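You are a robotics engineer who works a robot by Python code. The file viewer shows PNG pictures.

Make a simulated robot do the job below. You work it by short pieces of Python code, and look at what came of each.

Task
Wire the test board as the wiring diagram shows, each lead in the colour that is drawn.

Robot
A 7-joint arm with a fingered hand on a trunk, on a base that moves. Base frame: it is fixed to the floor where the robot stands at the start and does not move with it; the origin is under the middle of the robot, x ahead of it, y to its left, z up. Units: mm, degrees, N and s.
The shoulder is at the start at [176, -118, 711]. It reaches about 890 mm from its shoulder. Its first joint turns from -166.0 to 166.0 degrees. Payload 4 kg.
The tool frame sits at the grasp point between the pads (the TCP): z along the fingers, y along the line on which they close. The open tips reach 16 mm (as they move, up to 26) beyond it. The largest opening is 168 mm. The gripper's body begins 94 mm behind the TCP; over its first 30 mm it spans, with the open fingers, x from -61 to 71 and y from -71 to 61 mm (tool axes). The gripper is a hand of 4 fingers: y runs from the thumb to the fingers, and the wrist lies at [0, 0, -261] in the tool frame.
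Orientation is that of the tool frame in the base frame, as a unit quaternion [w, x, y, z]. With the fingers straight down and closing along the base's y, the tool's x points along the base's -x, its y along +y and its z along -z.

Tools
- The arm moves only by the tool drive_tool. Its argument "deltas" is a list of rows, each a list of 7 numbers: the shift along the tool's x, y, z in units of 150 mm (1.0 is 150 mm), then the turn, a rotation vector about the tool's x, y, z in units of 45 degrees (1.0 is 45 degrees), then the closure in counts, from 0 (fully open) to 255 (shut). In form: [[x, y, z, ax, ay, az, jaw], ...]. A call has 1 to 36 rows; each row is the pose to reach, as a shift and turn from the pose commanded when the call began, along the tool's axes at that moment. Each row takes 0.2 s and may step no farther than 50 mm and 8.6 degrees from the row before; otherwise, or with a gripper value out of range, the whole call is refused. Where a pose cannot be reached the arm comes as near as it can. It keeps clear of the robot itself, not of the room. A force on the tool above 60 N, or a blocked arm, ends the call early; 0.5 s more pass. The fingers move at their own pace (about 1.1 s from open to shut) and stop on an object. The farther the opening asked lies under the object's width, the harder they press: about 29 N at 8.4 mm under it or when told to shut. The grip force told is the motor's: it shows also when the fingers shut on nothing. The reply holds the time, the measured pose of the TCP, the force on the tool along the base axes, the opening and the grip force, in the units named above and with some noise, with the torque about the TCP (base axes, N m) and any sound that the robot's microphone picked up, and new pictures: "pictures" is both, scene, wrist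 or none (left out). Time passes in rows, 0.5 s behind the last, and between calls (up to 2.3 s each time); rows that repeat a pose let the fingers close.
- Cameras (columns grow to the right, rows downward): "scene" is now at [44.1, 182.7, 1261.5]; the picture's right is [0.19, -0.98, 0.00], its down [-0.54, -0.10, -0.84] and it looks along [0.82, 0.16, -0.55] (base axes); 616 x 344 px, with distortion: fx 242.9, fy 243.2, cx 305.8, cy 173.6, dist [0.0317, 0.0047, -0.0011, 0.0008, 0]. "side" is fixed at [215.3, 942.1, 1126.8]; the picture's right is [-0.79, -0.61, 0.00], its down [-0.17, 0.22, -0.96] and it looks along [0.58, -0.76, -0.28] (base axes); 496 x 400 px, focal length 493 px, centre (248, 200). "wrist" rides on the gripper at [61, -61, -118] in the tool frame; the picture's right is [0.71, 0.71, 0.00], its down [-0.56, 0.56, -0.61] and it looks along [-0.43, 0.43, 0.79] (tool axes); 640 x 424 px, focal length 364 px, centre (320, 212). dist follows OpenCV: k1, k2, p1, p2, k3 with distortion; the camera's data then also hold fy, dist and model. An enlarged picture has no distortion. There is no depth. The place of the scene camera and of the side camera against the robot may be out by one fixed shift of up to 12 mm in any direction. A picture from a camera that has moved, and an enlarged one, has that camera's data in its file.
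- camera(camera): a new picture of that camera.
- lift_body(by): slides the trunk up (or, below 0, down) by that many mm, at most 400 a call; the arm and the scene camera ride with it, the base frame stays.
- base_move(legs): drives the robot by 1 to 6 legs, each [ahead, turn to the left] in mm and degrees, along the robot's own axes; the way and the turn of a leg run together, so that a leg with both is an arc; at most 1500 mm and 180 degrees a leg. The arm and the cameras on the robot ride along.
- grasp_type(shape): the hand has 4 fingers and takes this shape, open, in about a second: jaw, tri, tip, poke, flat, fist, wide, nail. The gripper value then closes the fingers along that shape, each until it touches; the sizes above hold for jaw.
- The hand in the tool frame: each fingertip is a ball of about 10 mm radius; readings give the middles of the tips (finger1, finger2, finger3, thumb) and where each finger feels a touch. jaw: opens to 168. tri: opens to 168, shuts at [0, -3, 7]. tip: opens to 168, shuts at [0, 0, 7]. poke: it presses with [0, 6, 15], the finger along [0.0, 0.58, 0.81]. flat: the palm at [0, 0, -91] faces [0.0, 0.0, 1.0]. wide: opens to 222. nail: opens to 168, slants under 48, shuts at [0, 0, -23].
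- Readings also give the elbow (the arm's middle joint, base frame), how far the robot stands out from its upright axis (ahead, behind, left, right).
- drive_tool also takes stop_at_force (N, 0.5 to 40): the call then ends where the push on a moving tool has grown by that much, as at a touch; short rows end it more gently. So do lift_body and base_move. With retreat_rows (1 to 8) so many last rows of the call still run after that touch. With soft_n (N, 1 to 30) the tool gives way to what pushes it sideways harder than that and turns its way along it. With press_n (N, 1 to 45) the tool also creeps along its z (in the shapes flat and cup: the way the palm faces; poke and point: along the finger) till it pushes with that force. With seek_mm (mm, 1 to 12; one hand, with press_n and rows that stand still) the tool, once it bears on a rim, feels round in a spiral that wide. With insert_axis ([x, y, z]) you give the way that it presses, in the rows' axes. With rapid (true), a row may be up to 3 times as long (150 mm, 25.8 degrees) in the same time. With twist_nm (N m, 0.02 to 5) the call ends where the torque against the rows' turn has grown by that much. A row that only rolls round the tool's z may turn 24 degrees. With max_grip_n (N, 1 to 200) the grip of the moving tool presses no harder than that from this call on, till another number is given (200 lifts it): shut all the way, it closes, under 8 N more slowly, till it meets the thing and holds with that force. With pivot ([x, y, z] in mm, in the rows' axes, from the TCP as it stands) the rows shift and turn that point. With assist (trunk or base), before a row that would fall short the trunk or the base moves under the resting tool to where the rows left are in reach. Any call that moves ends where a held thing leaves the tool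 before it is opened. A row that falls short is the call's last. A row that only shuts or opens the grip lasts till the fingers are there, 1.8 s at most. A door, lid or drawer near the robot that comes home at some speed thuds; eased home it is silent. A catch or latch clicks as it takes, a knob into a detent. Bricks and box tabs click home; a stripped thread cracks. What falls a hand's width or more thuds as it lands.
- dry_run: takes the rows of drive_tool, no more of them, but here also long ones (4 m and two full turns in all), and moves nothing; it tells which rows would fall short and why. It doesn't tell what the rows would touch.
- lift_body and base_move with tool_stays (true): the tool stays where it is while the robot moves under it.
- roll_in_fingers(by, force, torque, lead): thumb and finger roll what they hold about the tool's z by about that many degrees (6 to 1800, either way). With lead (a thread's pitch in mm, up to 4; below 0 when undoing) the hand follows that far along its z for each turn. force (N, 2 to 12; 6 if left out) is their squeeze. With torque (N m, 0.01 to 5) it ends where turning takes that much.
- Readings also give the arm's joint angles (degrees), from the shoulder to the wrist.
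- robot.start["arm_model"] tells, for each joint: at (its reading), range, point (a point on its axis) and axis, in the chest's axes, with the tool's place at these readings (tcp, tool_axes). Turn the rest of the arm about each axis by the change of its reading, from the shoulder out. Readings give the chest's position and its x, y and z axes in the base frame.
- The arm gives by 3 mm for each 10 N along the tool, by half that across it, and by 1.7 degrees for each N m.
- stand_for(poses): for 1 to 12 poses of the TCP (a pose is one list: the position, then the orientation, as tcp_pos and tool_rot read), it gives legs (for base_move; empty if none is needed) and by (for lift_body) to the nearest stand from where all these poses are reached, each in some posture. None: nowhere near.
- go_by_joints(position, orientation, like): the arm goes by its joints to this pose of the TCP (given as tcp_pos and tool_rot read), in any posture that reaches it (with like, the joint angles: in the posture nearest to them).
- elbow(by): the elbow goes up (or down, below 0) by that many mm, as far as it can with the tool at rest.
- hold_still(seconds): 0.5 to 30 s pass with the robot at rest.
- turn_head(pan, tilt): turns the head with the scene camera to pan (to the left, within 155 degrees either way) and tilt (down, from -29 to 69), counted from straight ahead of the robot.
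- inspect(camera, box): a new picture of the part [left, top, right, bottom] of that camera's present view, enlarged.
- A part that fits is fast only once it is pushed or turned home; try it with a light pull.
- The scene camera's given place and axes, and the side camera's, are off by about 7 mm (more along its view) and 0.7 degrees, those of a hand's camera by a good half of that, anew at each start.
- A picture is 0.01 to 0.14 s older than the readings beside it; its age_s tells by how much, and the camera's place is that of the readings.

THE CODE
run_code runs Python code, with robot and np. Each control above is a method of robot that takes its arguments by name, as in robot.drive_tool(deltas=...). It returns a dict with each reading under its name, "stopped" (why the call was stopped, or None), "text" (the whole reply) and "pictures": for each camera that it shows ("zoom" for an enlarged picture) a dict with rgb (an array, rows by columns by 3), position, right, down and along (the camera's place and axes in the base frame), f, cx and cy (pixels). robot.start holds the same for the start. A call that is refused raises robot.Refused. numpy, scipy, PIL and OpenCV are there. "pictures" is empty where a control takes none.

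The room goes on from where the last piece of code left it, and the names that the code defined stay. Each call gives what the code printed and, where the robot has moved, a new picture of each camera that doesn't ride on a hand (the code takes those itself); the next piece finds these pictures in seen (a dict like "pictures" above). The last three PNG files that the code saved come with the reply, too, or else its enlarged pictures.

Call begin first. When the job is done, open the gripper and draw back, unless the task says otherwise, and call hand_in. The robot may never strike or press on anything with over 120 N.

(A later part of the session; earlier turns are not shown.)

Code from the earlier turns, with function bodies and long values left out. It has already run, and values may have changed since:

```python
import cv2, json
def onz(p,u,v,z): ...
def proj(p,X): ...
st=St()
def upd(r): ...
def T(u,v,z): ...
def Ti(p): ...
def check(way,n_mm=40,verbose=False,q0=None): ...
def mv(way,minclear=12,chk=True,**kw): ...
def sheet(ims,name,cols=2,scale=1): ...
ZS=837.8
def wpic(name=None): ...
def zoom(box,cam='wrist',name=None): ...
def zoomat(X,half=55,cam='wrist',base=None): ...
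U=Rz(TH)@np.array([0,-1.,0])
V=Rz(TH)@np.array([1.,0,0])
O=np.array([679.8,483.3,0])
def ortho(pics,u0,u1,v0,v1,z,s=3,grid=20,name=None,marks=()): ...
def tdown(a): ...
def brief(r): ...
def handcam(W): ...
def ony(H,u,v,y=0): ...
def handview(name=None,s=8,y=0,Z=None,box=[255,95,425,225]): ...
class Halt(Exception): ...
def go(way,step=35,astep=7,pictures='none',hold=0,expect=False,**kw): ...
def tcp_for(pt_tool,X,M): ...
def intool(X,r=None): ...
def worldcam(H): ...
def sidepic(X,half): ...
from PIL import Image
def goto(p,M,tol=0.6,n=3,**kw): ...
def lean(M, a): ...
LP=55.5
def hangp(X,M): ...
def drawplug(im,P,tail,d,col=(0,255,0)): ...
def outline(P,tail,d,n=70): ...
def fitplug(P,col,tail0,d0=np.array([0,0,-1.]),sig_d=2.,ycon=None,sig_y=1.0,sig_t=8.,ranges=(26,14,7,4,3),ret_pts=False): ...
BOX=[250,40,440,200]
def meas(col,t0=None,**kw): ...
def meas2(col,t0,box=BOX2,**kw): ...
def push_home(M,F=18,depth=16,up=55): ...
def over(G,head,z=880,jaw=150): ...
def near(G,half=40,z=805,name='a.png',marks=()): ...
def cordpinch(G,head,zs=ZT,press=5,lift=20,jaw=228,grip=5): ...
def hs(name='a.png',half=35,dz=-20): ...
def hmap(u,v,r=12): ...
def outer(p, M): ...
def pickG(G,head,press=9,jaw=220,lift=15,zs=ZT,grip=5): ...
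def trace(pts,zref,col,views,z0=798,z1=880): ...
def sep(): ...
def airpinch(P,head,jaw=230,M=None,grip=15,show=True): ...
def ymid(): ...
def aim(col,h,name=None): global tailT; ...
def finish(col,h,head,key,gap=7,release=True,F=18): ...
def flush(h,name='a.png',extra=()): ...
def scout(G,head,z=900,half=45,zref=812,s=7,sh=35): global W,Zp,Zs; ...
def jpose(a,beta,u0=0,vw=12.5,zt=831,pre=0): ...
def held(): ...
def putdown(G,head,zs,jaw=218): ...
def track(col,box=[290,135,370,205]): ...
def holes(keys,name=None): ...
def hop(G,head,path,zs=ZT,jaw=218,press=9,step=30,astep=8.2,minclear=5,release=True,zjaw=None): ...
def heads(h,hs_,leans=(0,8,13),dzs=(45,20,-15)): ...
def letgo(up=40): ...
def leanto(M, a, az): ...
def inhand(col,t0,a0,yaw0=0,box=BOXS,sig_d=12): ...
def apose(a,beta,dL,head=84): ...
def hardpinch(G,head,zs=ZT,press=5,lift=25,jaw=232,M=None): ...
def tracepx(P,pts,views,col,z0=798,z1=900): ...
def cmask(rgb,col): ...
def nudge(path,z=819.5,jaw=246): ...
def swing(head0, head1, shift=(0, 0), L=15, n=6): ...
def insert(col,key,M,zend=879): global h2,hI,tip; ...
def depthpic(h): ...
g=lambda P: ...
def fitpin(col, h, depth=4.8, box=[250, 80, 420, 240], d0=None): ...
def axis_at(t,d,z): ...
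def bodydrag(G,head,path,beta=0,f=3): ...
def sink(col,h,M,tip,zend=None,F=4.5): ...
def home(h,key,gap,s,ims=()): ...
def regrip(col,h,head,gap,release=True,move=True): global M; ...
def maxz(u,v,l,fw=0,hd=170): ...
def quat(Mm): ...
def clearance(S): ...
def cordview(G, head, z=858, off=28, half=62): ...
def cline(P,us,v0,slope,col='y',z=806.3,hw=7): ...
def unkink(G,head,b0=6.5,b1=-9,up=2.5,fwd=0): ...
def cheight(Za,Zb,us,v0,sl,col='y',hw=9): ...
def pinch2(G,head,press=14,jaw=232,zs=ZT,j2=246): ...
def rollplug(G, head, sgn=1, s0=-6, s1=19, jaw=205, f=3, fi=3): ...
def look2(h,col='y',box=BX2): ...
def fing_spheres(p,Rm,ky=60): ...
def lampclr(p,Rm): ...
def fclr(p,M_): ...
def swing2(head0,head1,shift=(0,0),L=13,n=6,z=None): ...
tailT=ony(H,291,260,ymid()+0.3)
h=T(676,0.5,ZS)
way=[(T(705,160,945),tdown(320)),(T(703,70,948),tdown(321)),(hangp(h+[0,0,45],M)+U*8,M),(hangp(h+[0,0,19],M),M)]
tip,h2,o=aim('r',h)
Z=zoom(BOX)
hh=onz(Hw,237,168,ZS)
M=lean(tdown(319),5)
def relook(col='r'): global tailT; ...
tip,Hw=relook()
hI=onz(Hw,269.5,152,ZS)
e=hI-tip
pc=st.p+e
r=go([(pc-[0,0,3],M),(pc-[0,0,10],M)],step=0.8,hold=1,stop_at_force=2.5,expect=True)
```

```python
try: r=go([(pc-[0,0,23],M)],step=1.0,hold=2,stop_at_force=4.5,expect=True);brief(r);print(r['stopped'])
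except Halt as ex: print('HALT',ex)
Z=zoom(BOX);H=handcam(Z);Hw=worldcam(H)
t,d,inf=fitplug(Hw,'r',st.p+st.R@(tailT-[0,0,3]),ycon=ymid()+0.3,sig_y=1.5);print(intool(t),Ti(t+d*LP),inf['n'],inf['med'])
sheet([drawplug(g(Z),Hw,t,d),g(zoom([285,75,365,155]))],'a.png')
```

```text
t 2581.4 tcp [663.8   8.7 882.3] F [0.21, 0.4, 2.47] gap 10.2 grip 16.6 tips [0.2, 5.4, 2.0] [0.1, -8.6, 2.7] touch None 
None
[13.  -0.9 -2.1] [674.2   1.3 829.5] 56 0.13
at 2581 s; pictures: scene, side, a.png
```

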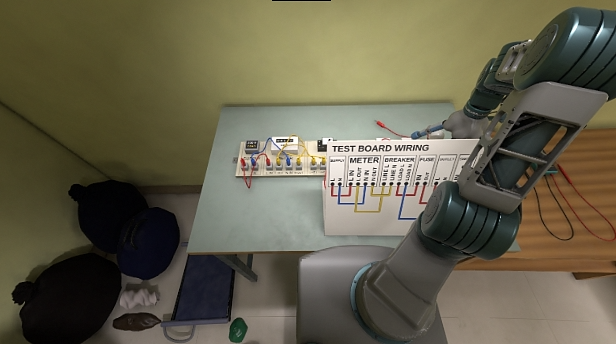

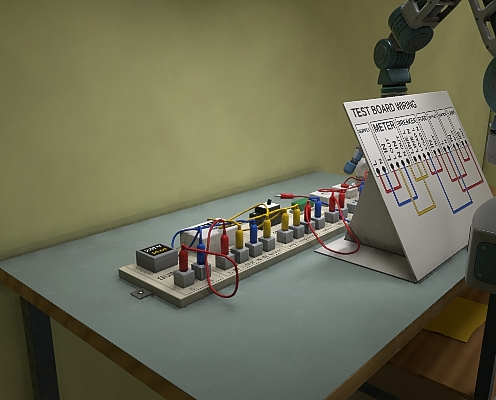

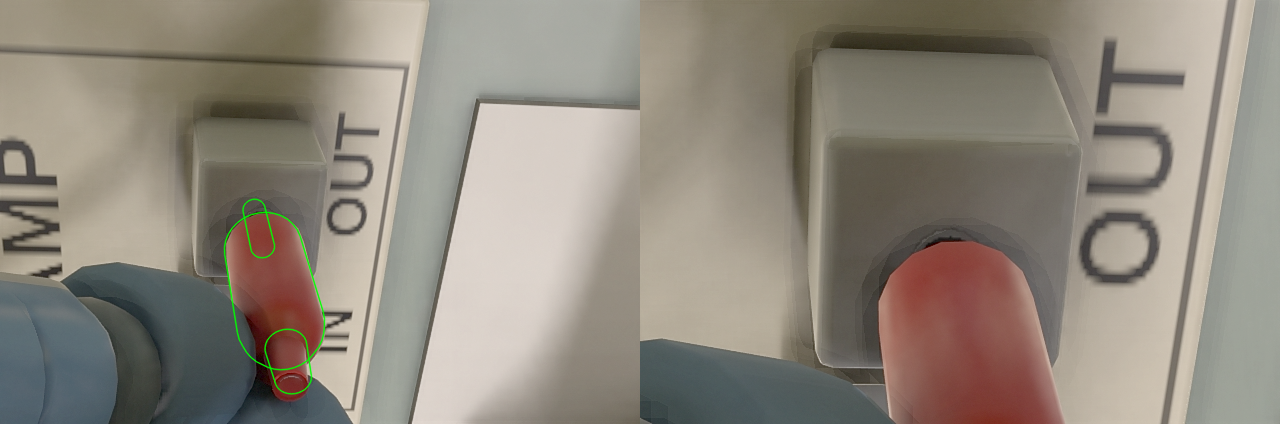

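```python
hI=T(674.0,1.2,ZS)
M_=tdown(321);p_=tcp_for([0,0.5,6],np.r_[hI[:2],ZS+17],M_);print(lampclr(p_,M_),fclr(p_,M_),outer(p_,M_),check([(p_,M_)]))
ims,s=regrip('r',hI,321,8.5)
sheet(ims+[wpic()],'a.png')
```

```text
(26, 'pinchlow') (30, 'pinch-fin') [[63, 54, 45], [13, 4, -2]] {'clear': (31, 'pinch-fin'), 'err': np.float64(0.0), 'lim': 2, 'q': [47.0, -19.0, 24.0, 117.0, -0.0, 39.0, -170.0]}
outer [[64, 55, 46], [13, 4, -2]]
tail [675.6  -1.1 885.7] lean [ 0.9 -3.1] at block [674.8   1.5 837.8] 66 0.15
  err [ 2.5 -0.4]
tail [675.4  -1.3 885.8] lean [ 0.6 -3.3] at block [674.9   1.5 837.8] 65 0.14
  err [-1.   1.1]
tail [673.7  -0.5 886.2] lean [-0.2 -1.6] at block [673.8   0.9 837.8] 66 0.14
  err [-1.4  1.4]
tail [672.6  -2.4 885.5] lean [-0.8 -4. ] at block [673.3   0.9 837.8] 66 0.15
  err [-0.8  1.3]
t 2589.2 tcp [674.8  -0.3 873.4] F [-0.02, -0.03, 0.3] gap 8.4 grip 4.6 tips [0.0, 13.4, 7.5] [0.3, -14.2, 6.4] touch [None, [-1.4, 6.3, 7.4], None, [1.4, -7.4, 6.3]] 
contact [-0.3 -0.6  6.4] tips [ 0.1 -0.4  7. ] rel [-0.4 -0.3 -0.5] grip 5.2 F [-0.33, 0.23, 0.08]
at 2590 s; pictures: scene, side, a.png
```

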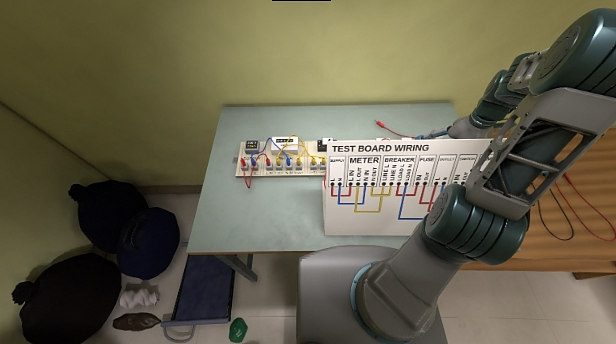

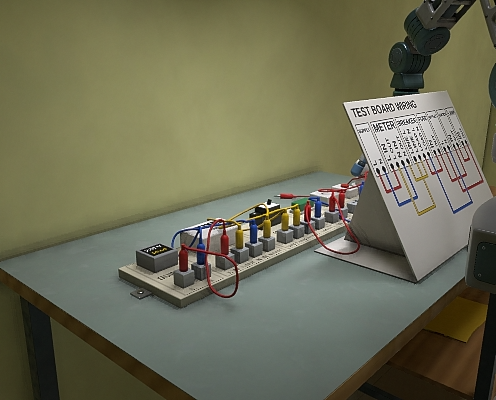

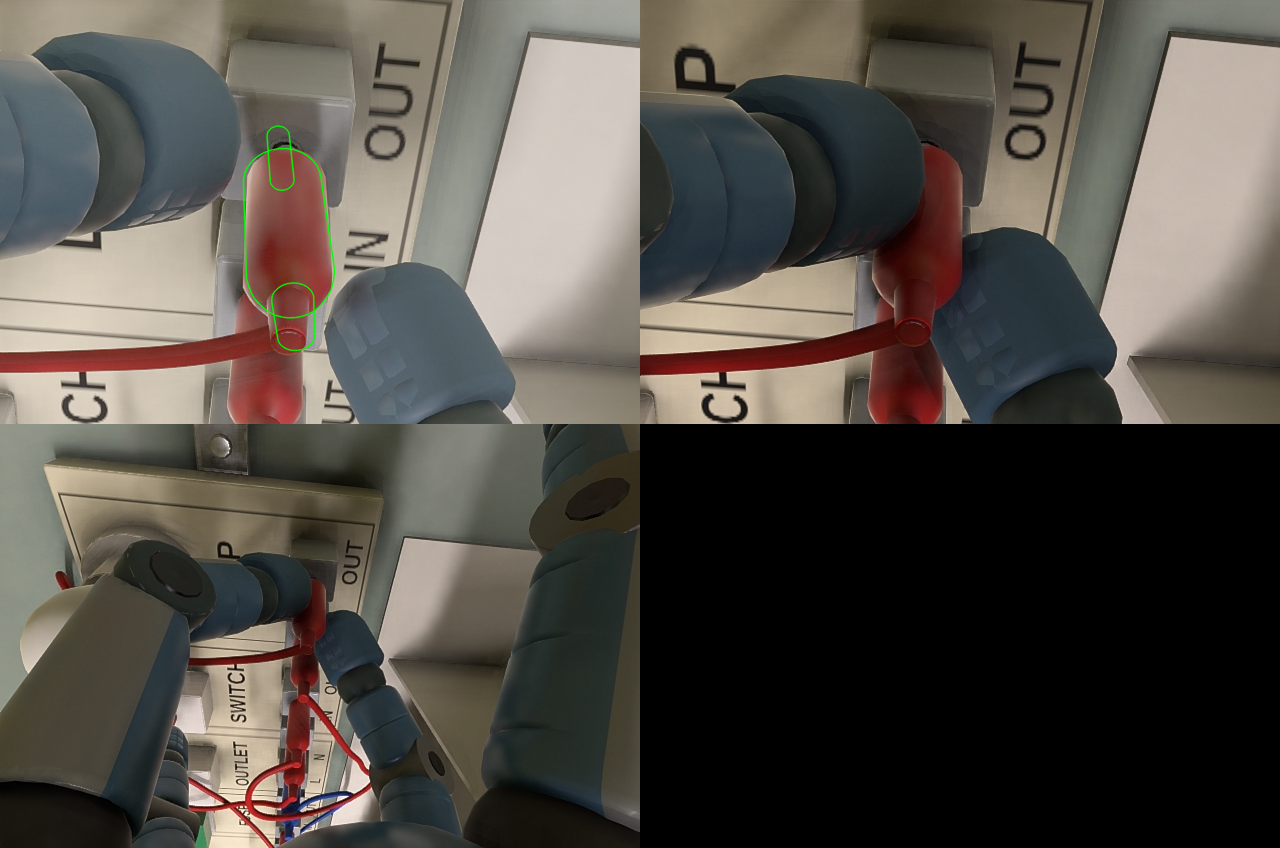

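```python
home(hI,'LO',8.5,s,ims[:0])
way=[(T(672,35,965),tdown(318)),(T(620,130,990),tdown(270),200),(T(530,170,975),tdown(200),140)];print(check(way));mv(way,hold=3,minclear=8)
W=wpic();ortho([W],400,700,90,320,804,s=3.5,grid=20,name='b.png')
```

```text
offset [-0.9  0.8  0. ]
contact [0.1 0.3 5.6] tips [ 0.2 -0.5  5.5] rel [-0.1  0.8  0.1] grip 25.7 F [-1.37, 0.17, -2.06]
t 2598.5 tcp [675.1   1.5 863.1] F [-3.4, -0.2, 4.9] gap 9.9 grip 25.6 tips [0.6, 11.0, 5.6] [-0.2, -11.9, 5.4] touch [None, [0.0, 6.2, 5.5], None, [-0.2, -6.0, 4.3]] 
went 11.0 stopped
clearance now (18, 'palm-card')
{'clear': (36, 'palm-card'), 'err': np.float64(0.0), 'lim': 5, 'q': [13.0, 1.0, 29.0, 83.0, 0.0, 68.0, -34.0]}
at 2608 s; pictures: scene, side, a.png, b.png
```

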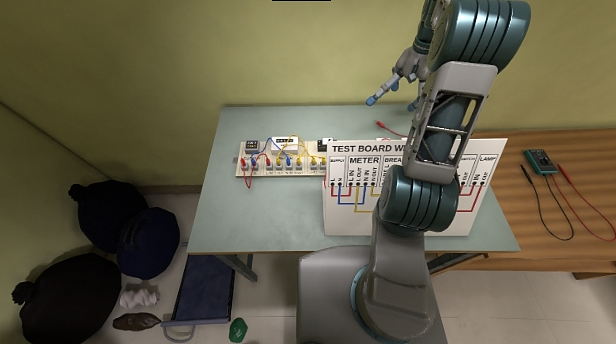

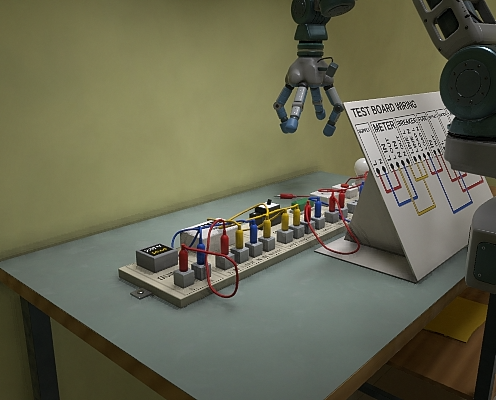

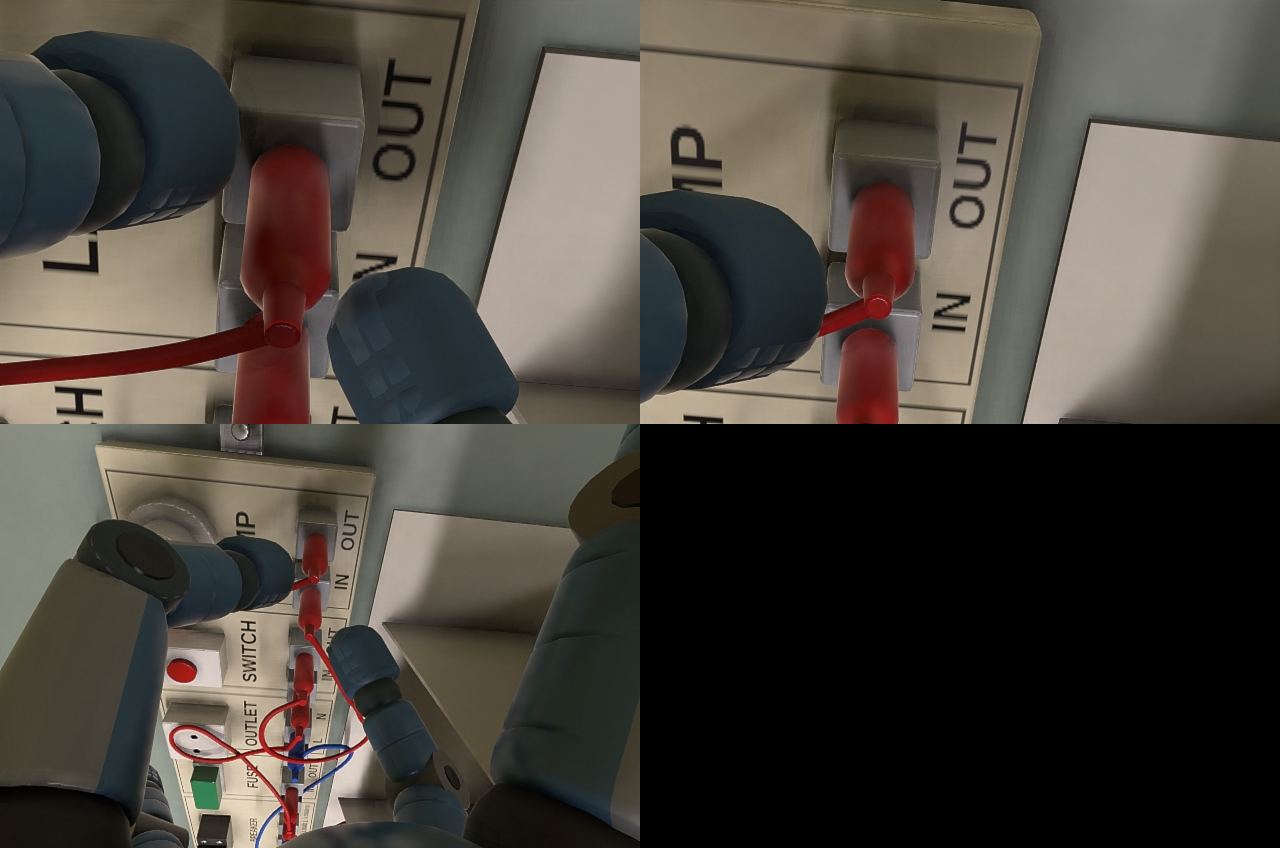

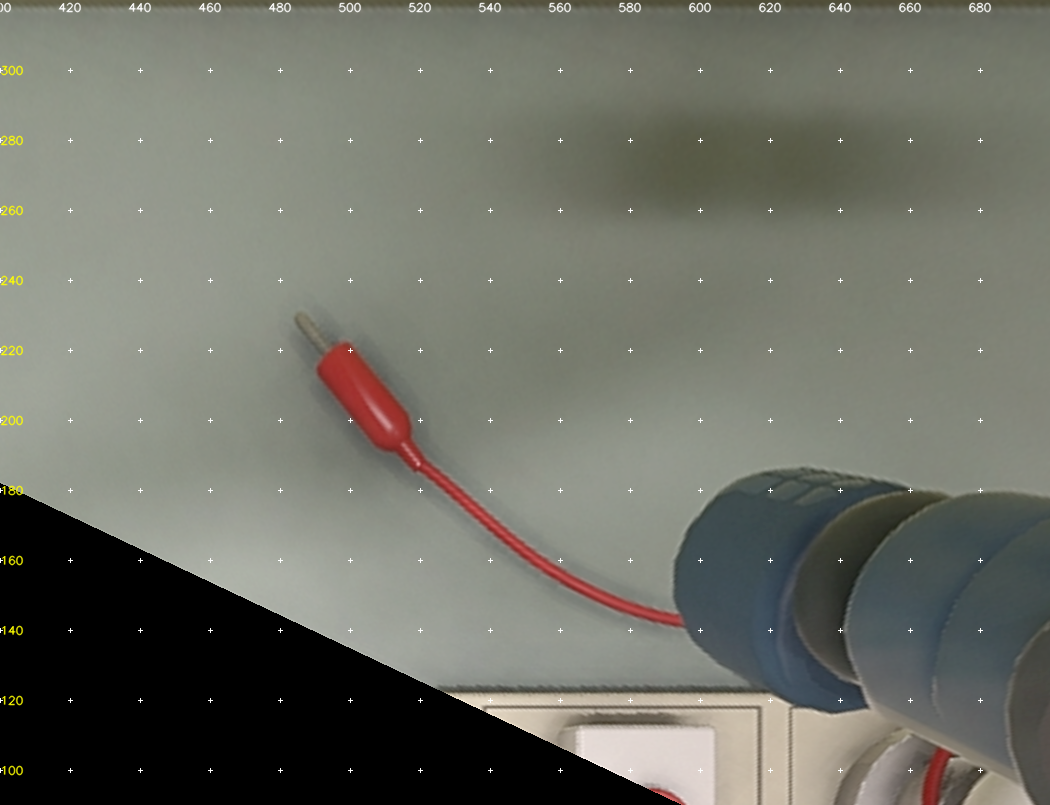

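```python
way=[(T(528,180,885),tdown(178),140)];print(check(way));mv(way,hold=3,minclear=8)
Wb=wpic();Zb=zoomat(T(530,178,806),70,base=Wb)
way=[(T(540,160,950),tdown(170),200),(T(545,160,950),tdown(90)),(T(545,170,930),tdown(25),150),(T(538,183,890),tdown(10),140)];print(check(way));mv(way,hold=3,minclear=8)
Wa=wpic();Za=zoomat(T(530,178,806),70,base=Wa)
cheight(Za,Zb,np.array([515,517,521,524,527,530,535,540,546,552]),187+0.9*119,-0.9,'r',hw=7)
ortho([Wa,Za],470,680,80,240,806.3,s=3.1,grid=20,name='a.png');A_=np.array(Image.open('a.png'));ortho([Wb,Zb],470,680,80,240,806.3,s=3.1,grid=20,name='a.png')
sheet([A_,np.array(Image.open('a.png')),Wa,sidepic(T(580,140,840),50)],'a.png');print(Ti(Za['position']),Ti(Zb['position']))
```

```text
{'clear': (58, 'link0-card'), 'err': np.float64(0.0), 'lim': 52, 'q': [10.0, 5.0, 39.0, 86.0, -0.0, 55.0, -13.0]}
{'clear': (38, 'outer-wall'), 'err': np.float64(0.0), 'lim': 24, 'q': [-7.0, 29.0, 42.0, 79.0, -0.0, 59.0, 148.0]}
515 192.8 191.4 h 5.5 v 192.0
517 190.8 187.4 h 3.8 v 189.0
521 186.5 183.7 h 4.3 v 185.0
524 184.0 181.4 h 4.5 v 182.6
527 181.6 178.8 h 4.3 v 180.1
530 179.3 176.2 h 4.1 v 177.6
535 175.3 171.7 h 3.7 v 173.4
540 171.4 167.3 h 3.2 v 169.2
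546 166.7 162.3 h 2.9 v 164.4
552 162.1 157.7 h 3.0 v 159.8
[587.5 248.1 999.7] [466.  125.6 998.8]
at 2615 s; pictures: scene, side, a.png
```

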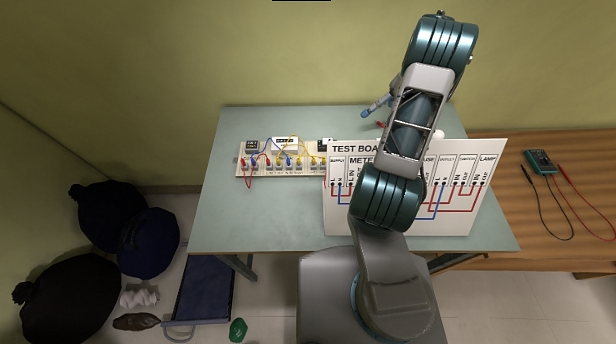

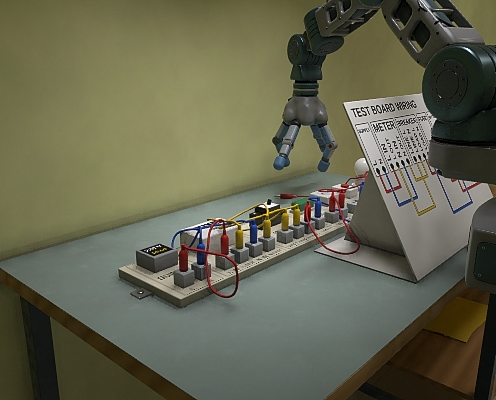

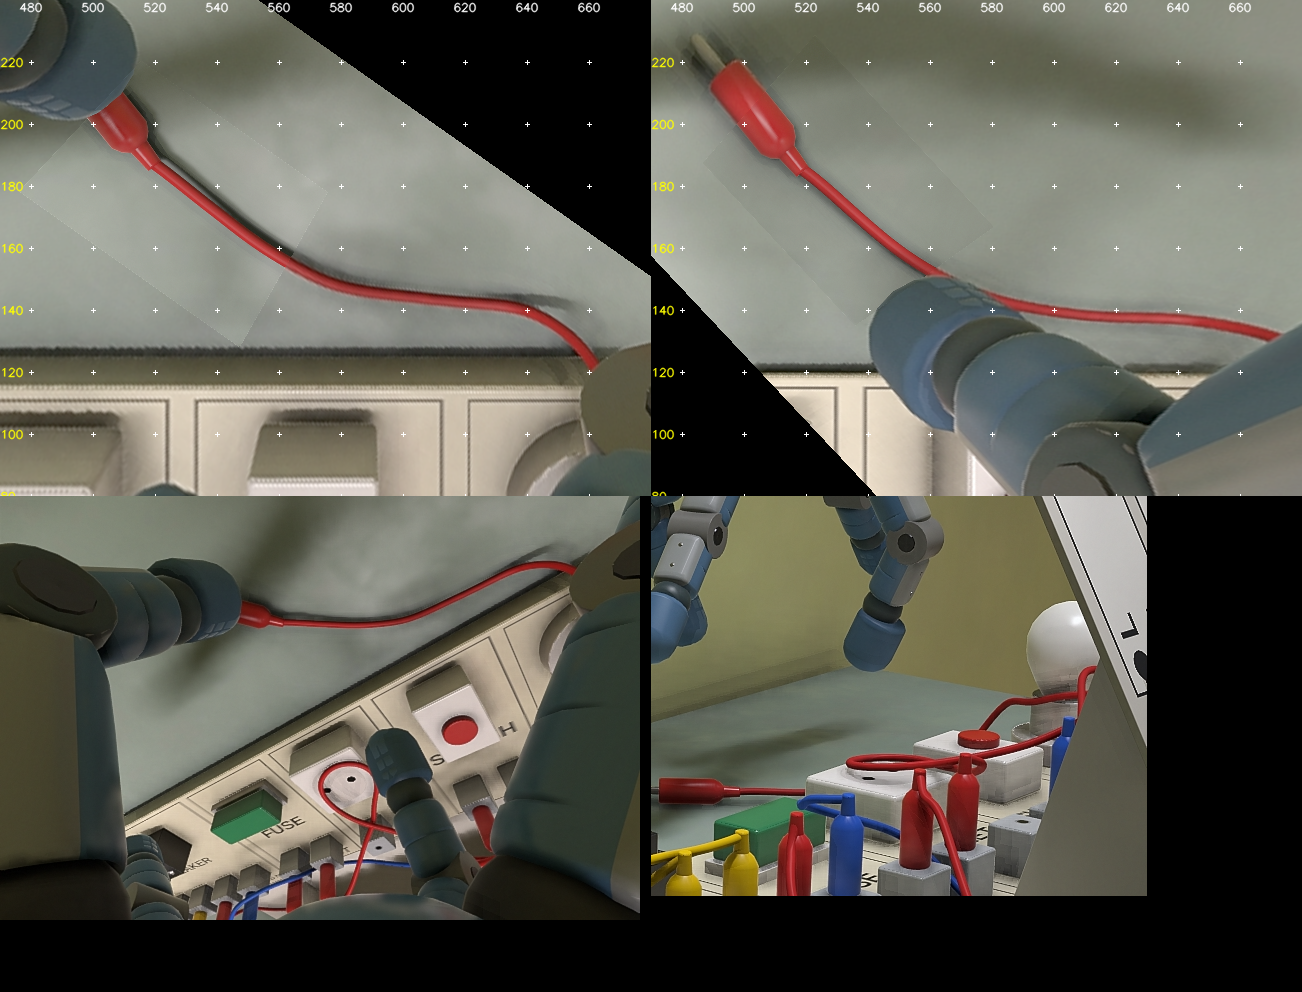

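```python
way=[(T(540,165,950),tdown(30),200),(T(535,162,950),tdown(95)),(T(530,172,940),tdown(158),232),(T(526,181,868),tdown(158),232)];print(check(way));mv(way,hold=2,minclear=8)
M_=tdown(158);print(lampclr(T(526,181,813),M_))
scout((519,187),158,zref=806.0,half=40)
```

```text
{'clear': (36, 'outer-wall'), 'err': np.float64(0.0), 'lim': 34, 'q': [8.0, 7.0, 41.0, 86.0, -0.0, 53.0, 7.0]}
(31, 'outer')
at 2621 s; pictures: scene, side, a.png
```

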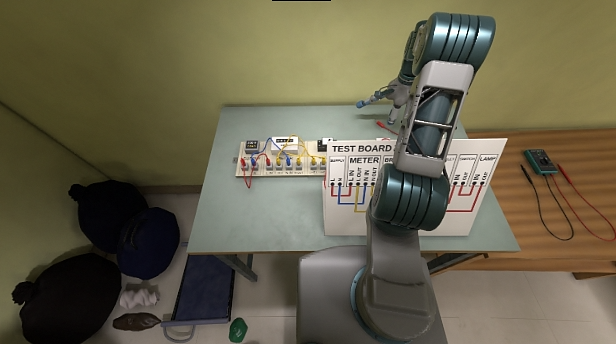

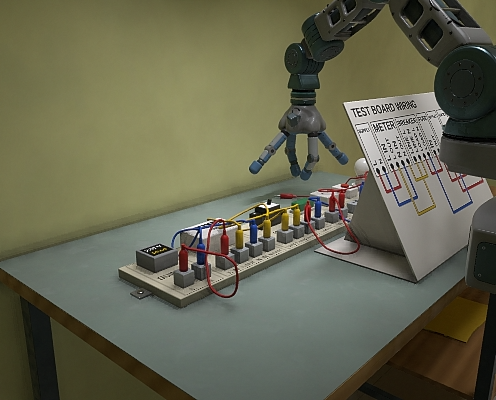

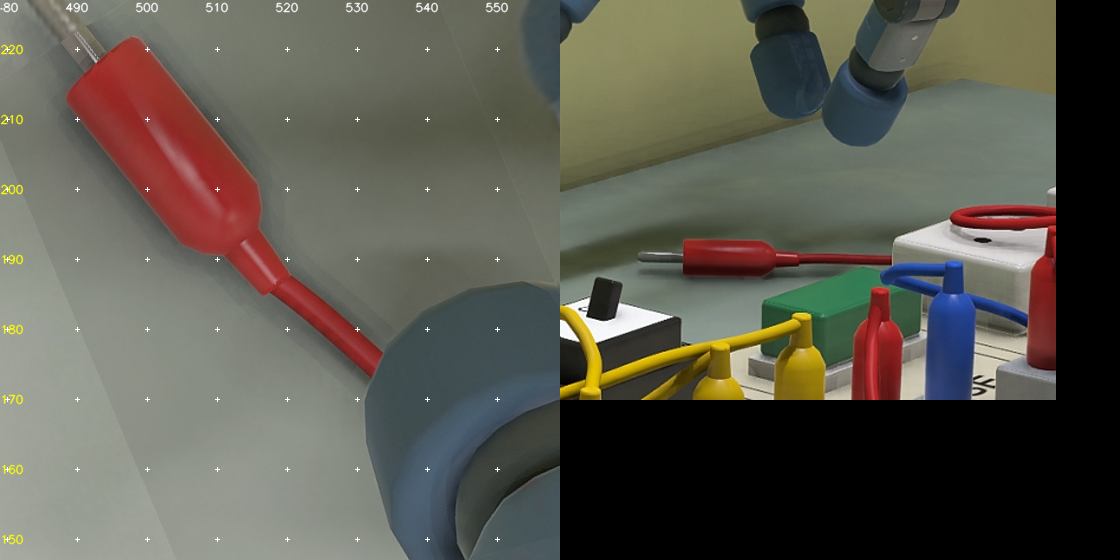

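```python
Z0=hardpinch((526.0,180.3),157,press=7,lift=9);Z1=zoom([235,75,465,255])
print(st.r['finger_gap'],st.r['fingertips'])
sheet([g(Z0),g(Z1),wpic()],'a.png')
```

```text
outer [[20, 11, 2], [20, 11, 2]]
t 2626.5 tcp [527.4 178.9 817.3] F [-0.9, -0.2, 0.8] gap 14.9 grip 0.0 tips [-0.1, 17.0, 6.4] [0.2, -17.5, 6.5] touch [None, [-2.0, 18.2, 17.8], None, None] 
t 2629.5 tcp [525.1 178.5 812.7] F [-1.65, 0.54, 6.62] gap 13.7 grip 27.2 tips [-0.6, 5.0, 0.8] [-0.2, -7.5, 0.7] touch [[97.4, -0.2, 12.4], None, None, None] 
t 2630.4 tcp [525.  178.5 812.7] F [-1.28, 0.56, 6.72] gap 13.9 grip 29.4 tips [-0.6, 5.0, 0.8] [-0.2, -7.5, 0.7] touch [[98.1, -0.4, 12.6], None, [-99.7, 1.0, 13.1], None] 
t 2631.2 tcp [526.7 179.7 817.9] F [0.0, 0.1, 0.7] gap 13.7 grip 29.6 tips [-0.6, 5.0, 0.8] [-0.2, -7.5, 0.7] touch None 
sep 12.5
13.7 [[98.5, 0.0, 4.8], [-0.6, 5.0, 0.8], [-97.4, 0.2, 4.9], [-0.2, -7.5, 0.7]]
at 2631 s; pictures: scene, side, a.png
```

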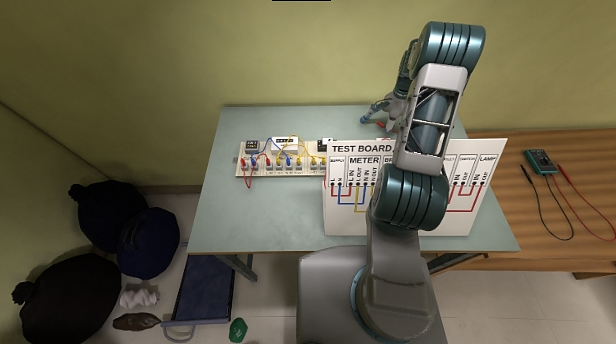

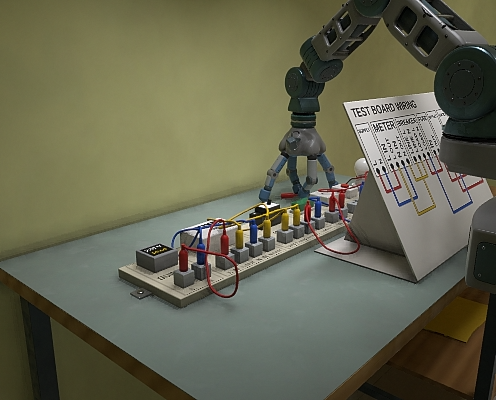

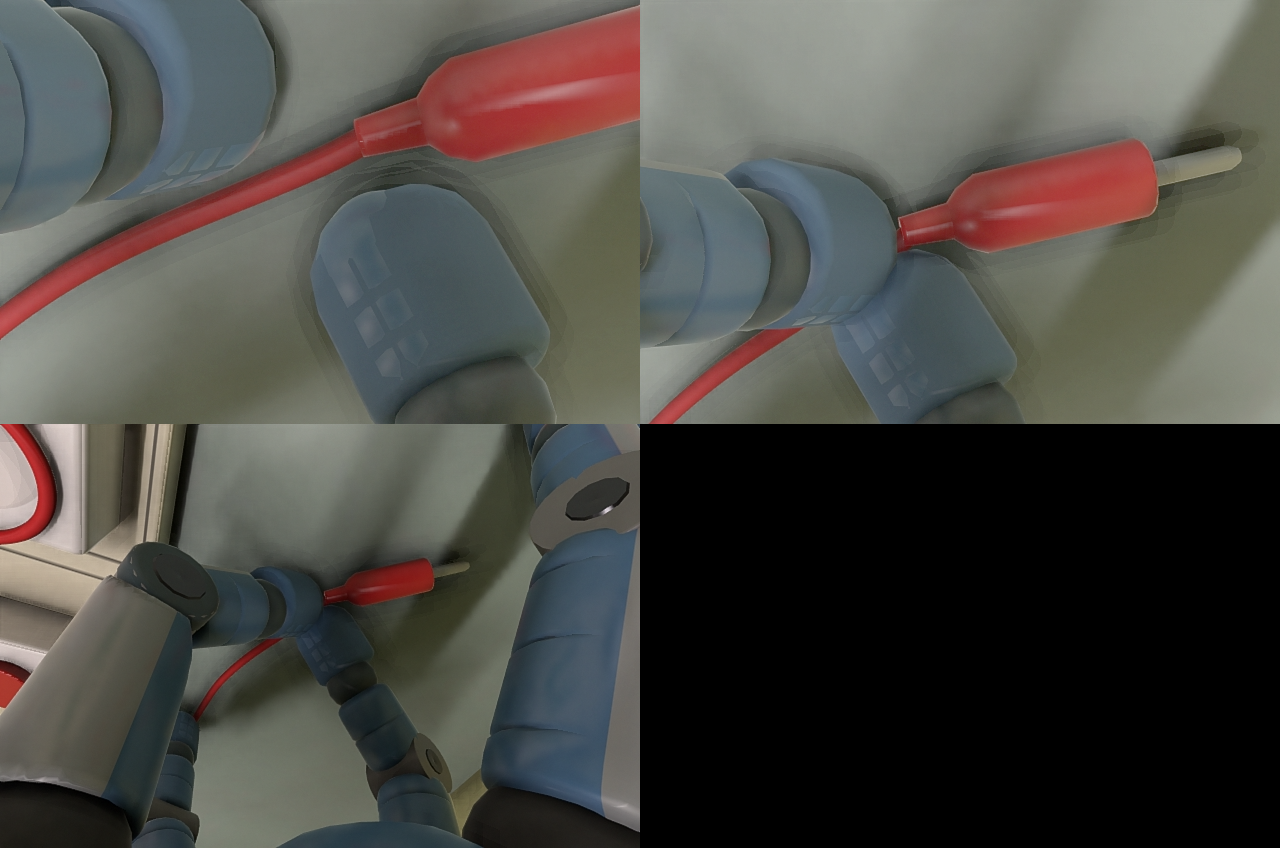

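```python
M=tdown(160)
r=go([(st.p+[0,0,26],M)],step=5,hold=1);brief(r);Z2=zoom([235,75,465,255])
r=go([(st.p+[0,0,34],M)],step=5,hold=3);brief(r);H,im=handview()
sheet([g(Z2),im,wpic(),sidepic(T(560,150,860),60)],'a.png')
```

```text
t 2632.9 tcp [526.4 179.6 844.7] F [0.2, 0.2, -0.3] gap 13.7 grip 29.1 tips [-0.6, 5.0, 0.8] [-0.2, -7.5, 0.7] touch None 
t 2635.2 tcp [526.7 178.6 878.3] F [-0.01, -0.37, -0.18] gap 13.7 grip 28.7 tips [-0.6, 5.0, 0.8] [-0.2, -7.5, 0.7] touch None
at 2635 s; pictures: scene, side, a.png
```

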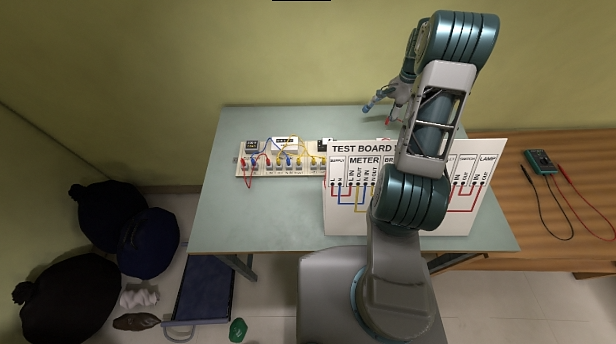

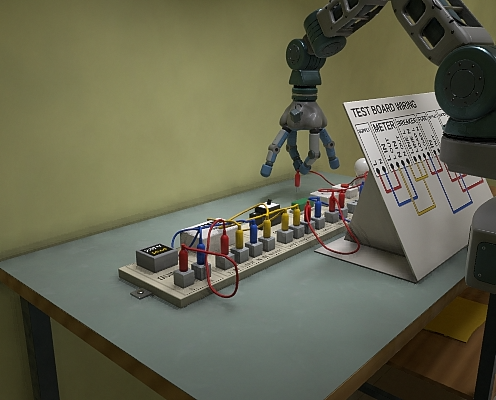

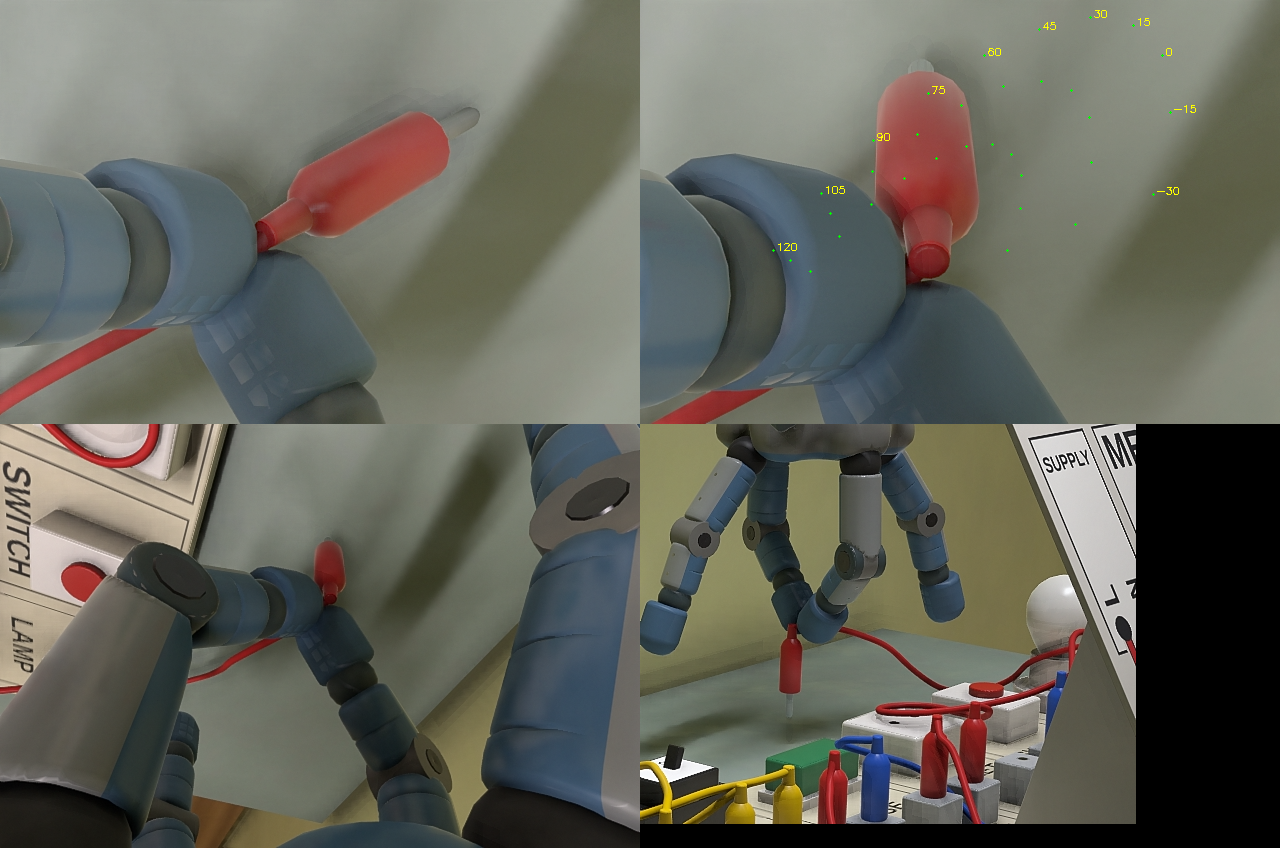

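```python
tailT=ony(H,289,259,ymid()+0.3);print(tailT)
M=lean(tdown(160),9);h=T(473.5,0.5,ZS)
way=[(T(510,150,1030),tdown(160)),(T(490,60,1035),lean(tdown(160),6)),(hangp(h+[0,0,75],M)+V*6,M)]
print(check(way+[(hangp(h+[0,0,19],M),M),(hangp(h-[0,0,15],M),M)]))
r=mv(way,step=14,astep=4,hold=3);brief(r)
Zs=sidepic(T(540,40,900),70);W=wpic()
r=mv([(hangp(h+[0,0,19],M),M)],step=8,hold=4);brief(r)
tip,h2,o=aim('r',h);sheet([Zs,W,o,wpic()],'a.png')
```

```text
[11.2 -1.   5.8]
{'clear': (21, 'pinch-card'), 'err': np.float64(0.0), 'lim': 19, 'q': [6.0, 9.0, 14.0, 128.0, 3.0, 47.0, 3.0]}
clearance now (21, 'pinch-card')
t 2640.8 tcp [482.6   4.6 972.3] F [-0.13, 0.05, -0.39] gap 13.7 grip 29.5 tips [-0.6, 5.0, 0.8] [-0.2, -7.5, 0.7] touch None 
clearance now (24, 'cam-card')
t 2643.1 tcp [485.8  -1.  921.9] F [0.2, -0.1, 0.05] gap 13.7 grip 29.2 tips [-0.6, 5.0, 0.8] [-0.2, -7.5, 0.7] touch None 
tail [11.4 -0.6  7.8] dir [0.02, 0.001] tip [476.1   1.2 858.2] 65 0.15 hole [473.2   1.1 837.8]
at 2643 s; pictures: scene, side, a.png
```

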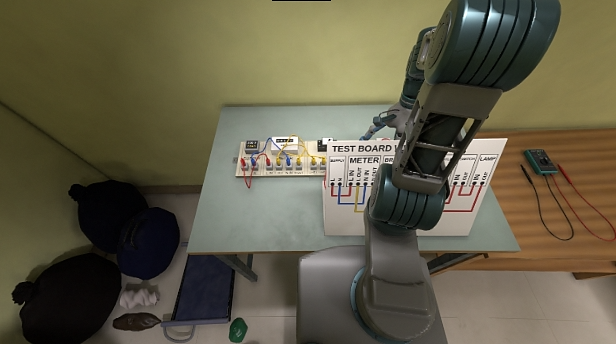

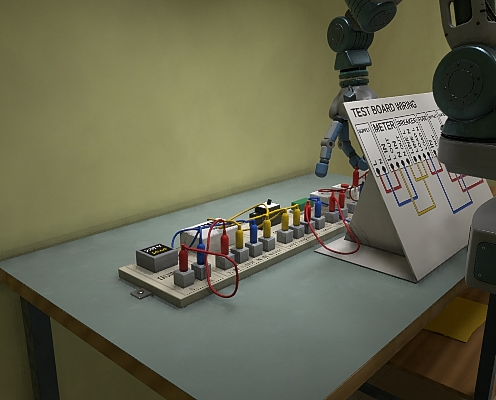

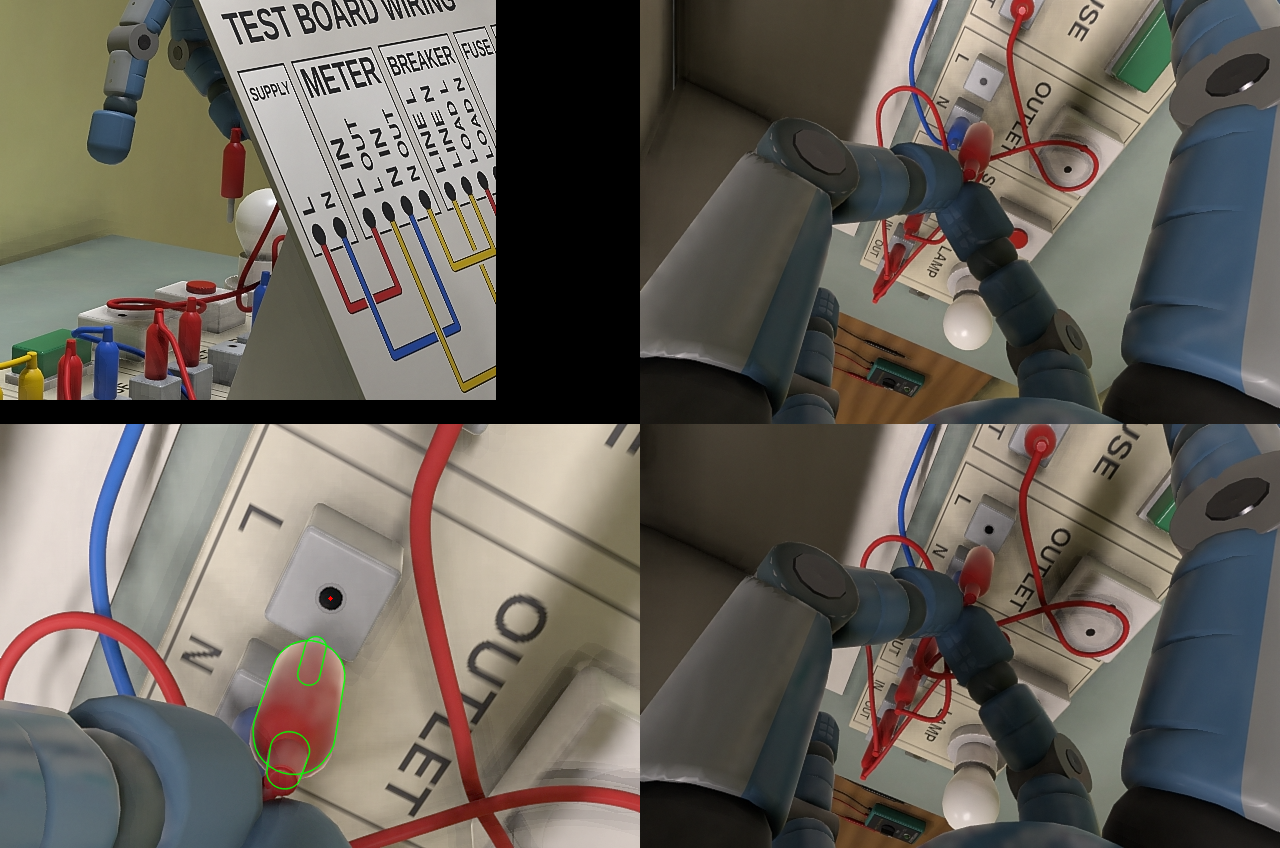

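```python
goto(st.p+(h2+[0,0,5]-tip),M,step=4);upd(robot.hold_still(seconds=0.8));brief(st.r)
tip,Hw=relook();A_=np.array(Image.open('a.png'));sheet([A_[:,:640],A_[:,640:],g(sidepic(h+[0,0,14],16))],'e.png')
```

```text
t 2647.3 tcp [482.4   0.1 906.6] F [0.23, -0.02, -0.01] gap 13.7 grip 29.0 tips [-0.6, 5.0, 0.8] [-0.2, -7.5, 0.7] touch None 
[11.3 -0.5  7.2] [472.6   2.4 843.4] 66 0.11
below tip [371.9 181.8]
at 2647 s; pictures: scene, side, a.png, e.png
```

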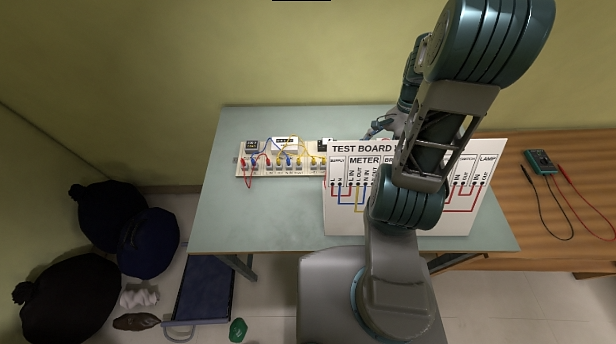

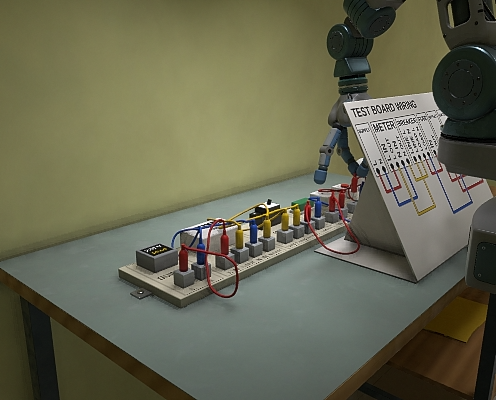

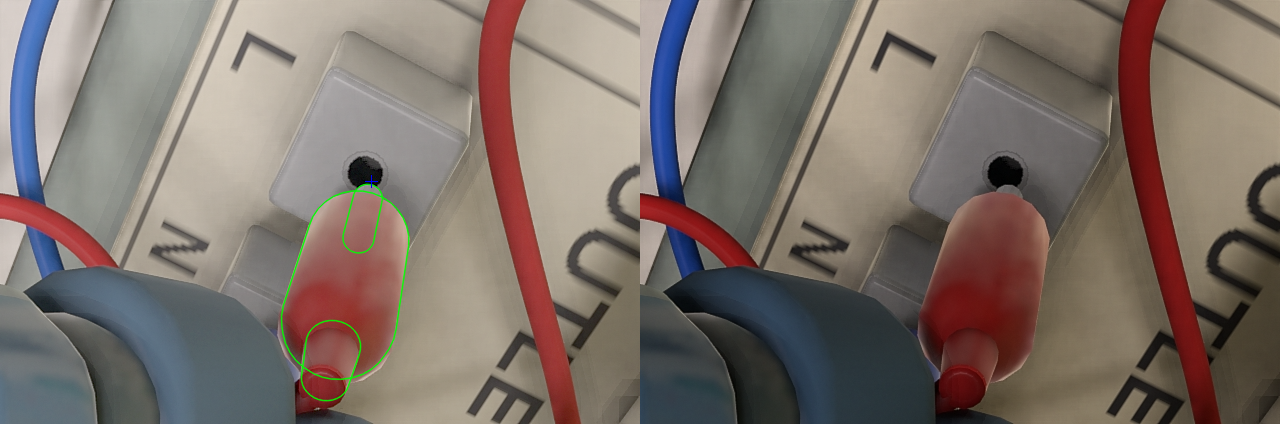

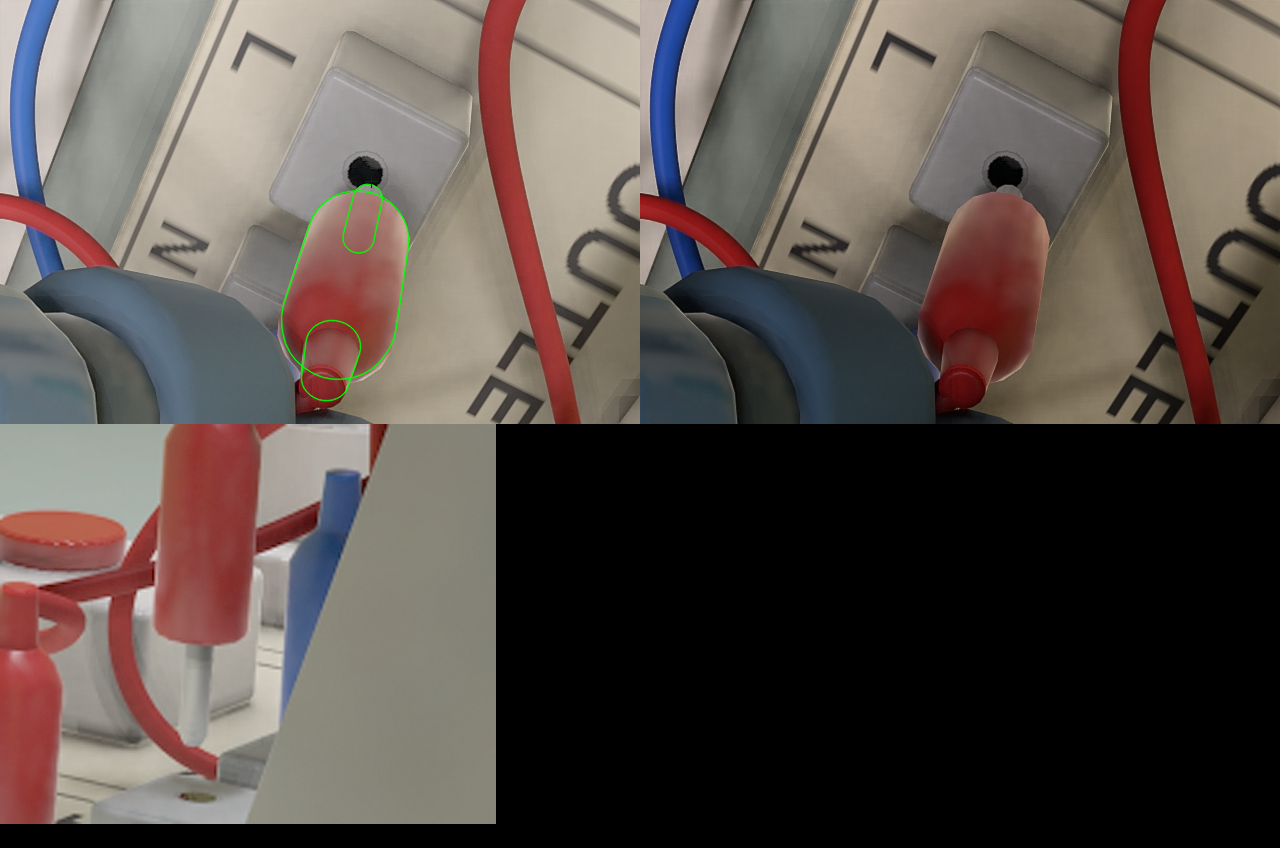

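```python
hI=onz(Hw,365.5,173,ZS);print(Ti(hI));pc=st.p-V*1.25-U*0.2
r=go([(pc-[0,0,4],M),(pc-[0,0,12],M)],step=0.8,hold=1,stop_at_force=2.5,expect=True);brief(r);print(r['stopped'])
sheet([g(zoom([295,85,375,165])),g(sidepic(h+[0,0,14],16))],'a.png')
```

```text
[471.9   1.  837.8]
t 2650.8 tcp [482.7  -2.9 895.9] F [0.2, -0.3, 0.9] gap 13.7 grip 28.8 tips [-0.6, 5.0, 0.8] [-0.2, -7.5, 0.7] touch None 
None
at 2651 s; pictures: scene, side, a.png
```

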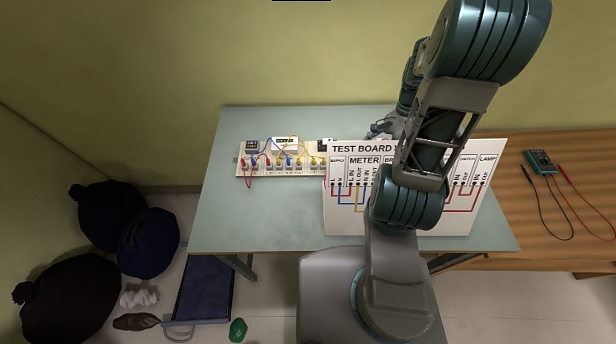

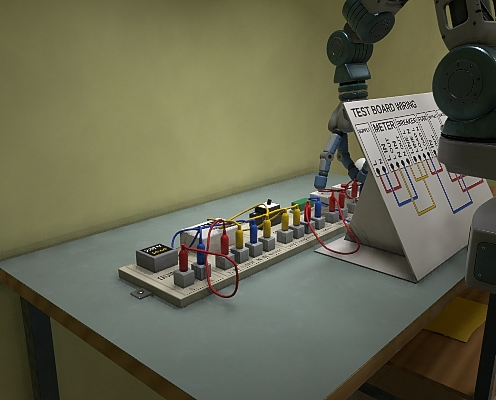

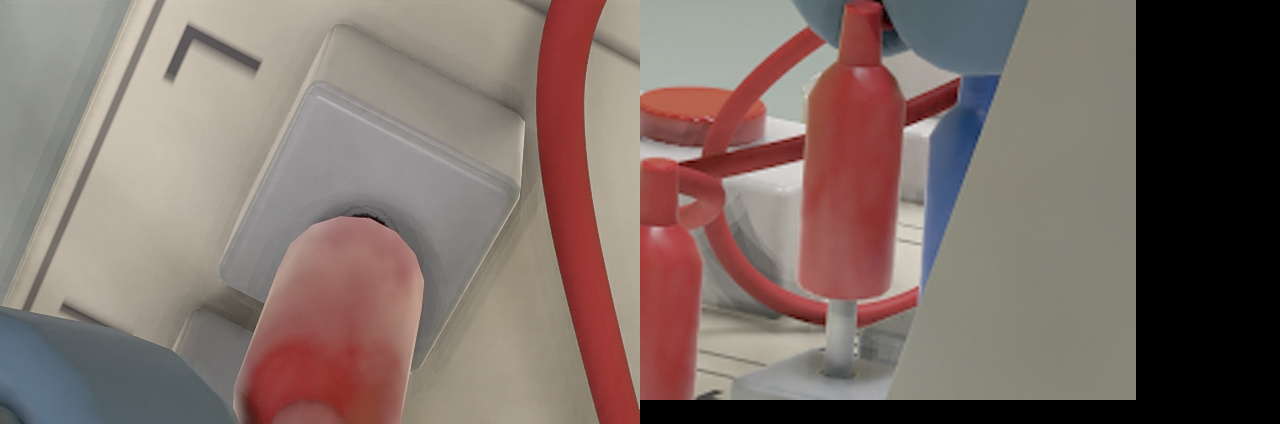

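```python
try: r=go([(pc-[0,0,24],M)],step=1.0,hold=2,stop_at_force=4.5,expect=True);brief(r);print(r['stopped'])
except Halt as ex: print('HALT',ex)
M_=tdown(160);p_=tcp_for([0,0.5,6],np.r_[hI[:2],ZS+17],M_)
for hd in (155,160,165): M_=tdown(hd);print(hd,[fclr(p_+[0,0,dz],M_) for dz in (0,15,30,52)],outer(p_,M_))
sheet([g(zoom(BOX)),g(sidepic(h+[0,0,14],16)),wpic()],'a.png')
```

```text
t 2654.6 tcp [484.4   0.4 883. ] F [-0.01, -0.45, 3.6] gap 10.0 grip 28.9 tips [0.0, 1.3, 1.0] [-0.1, -7.3, 3.0] touch None 
None
155 [(20, 'outer-fin'), (22, 'outer-fin'), (21, 'palm-card'), (18, 'cam-card')] [[51, 42, 33], [60, 51, 39]]
160 [(25, 'outer-fin'), (26, 'palm-card'), (21, 'palm-card'), (11, 'cam-card')] [[51, 42, 33], [59, 44, 33]]
165 [(29, 'cam-card'), (22, 'cam-card'), (15, 'cam-card'), (4, 'cam-card')] [[51, 42, 33], [51, 42, 33]]
at 2655 s; pictures: scene, side, a.png
```

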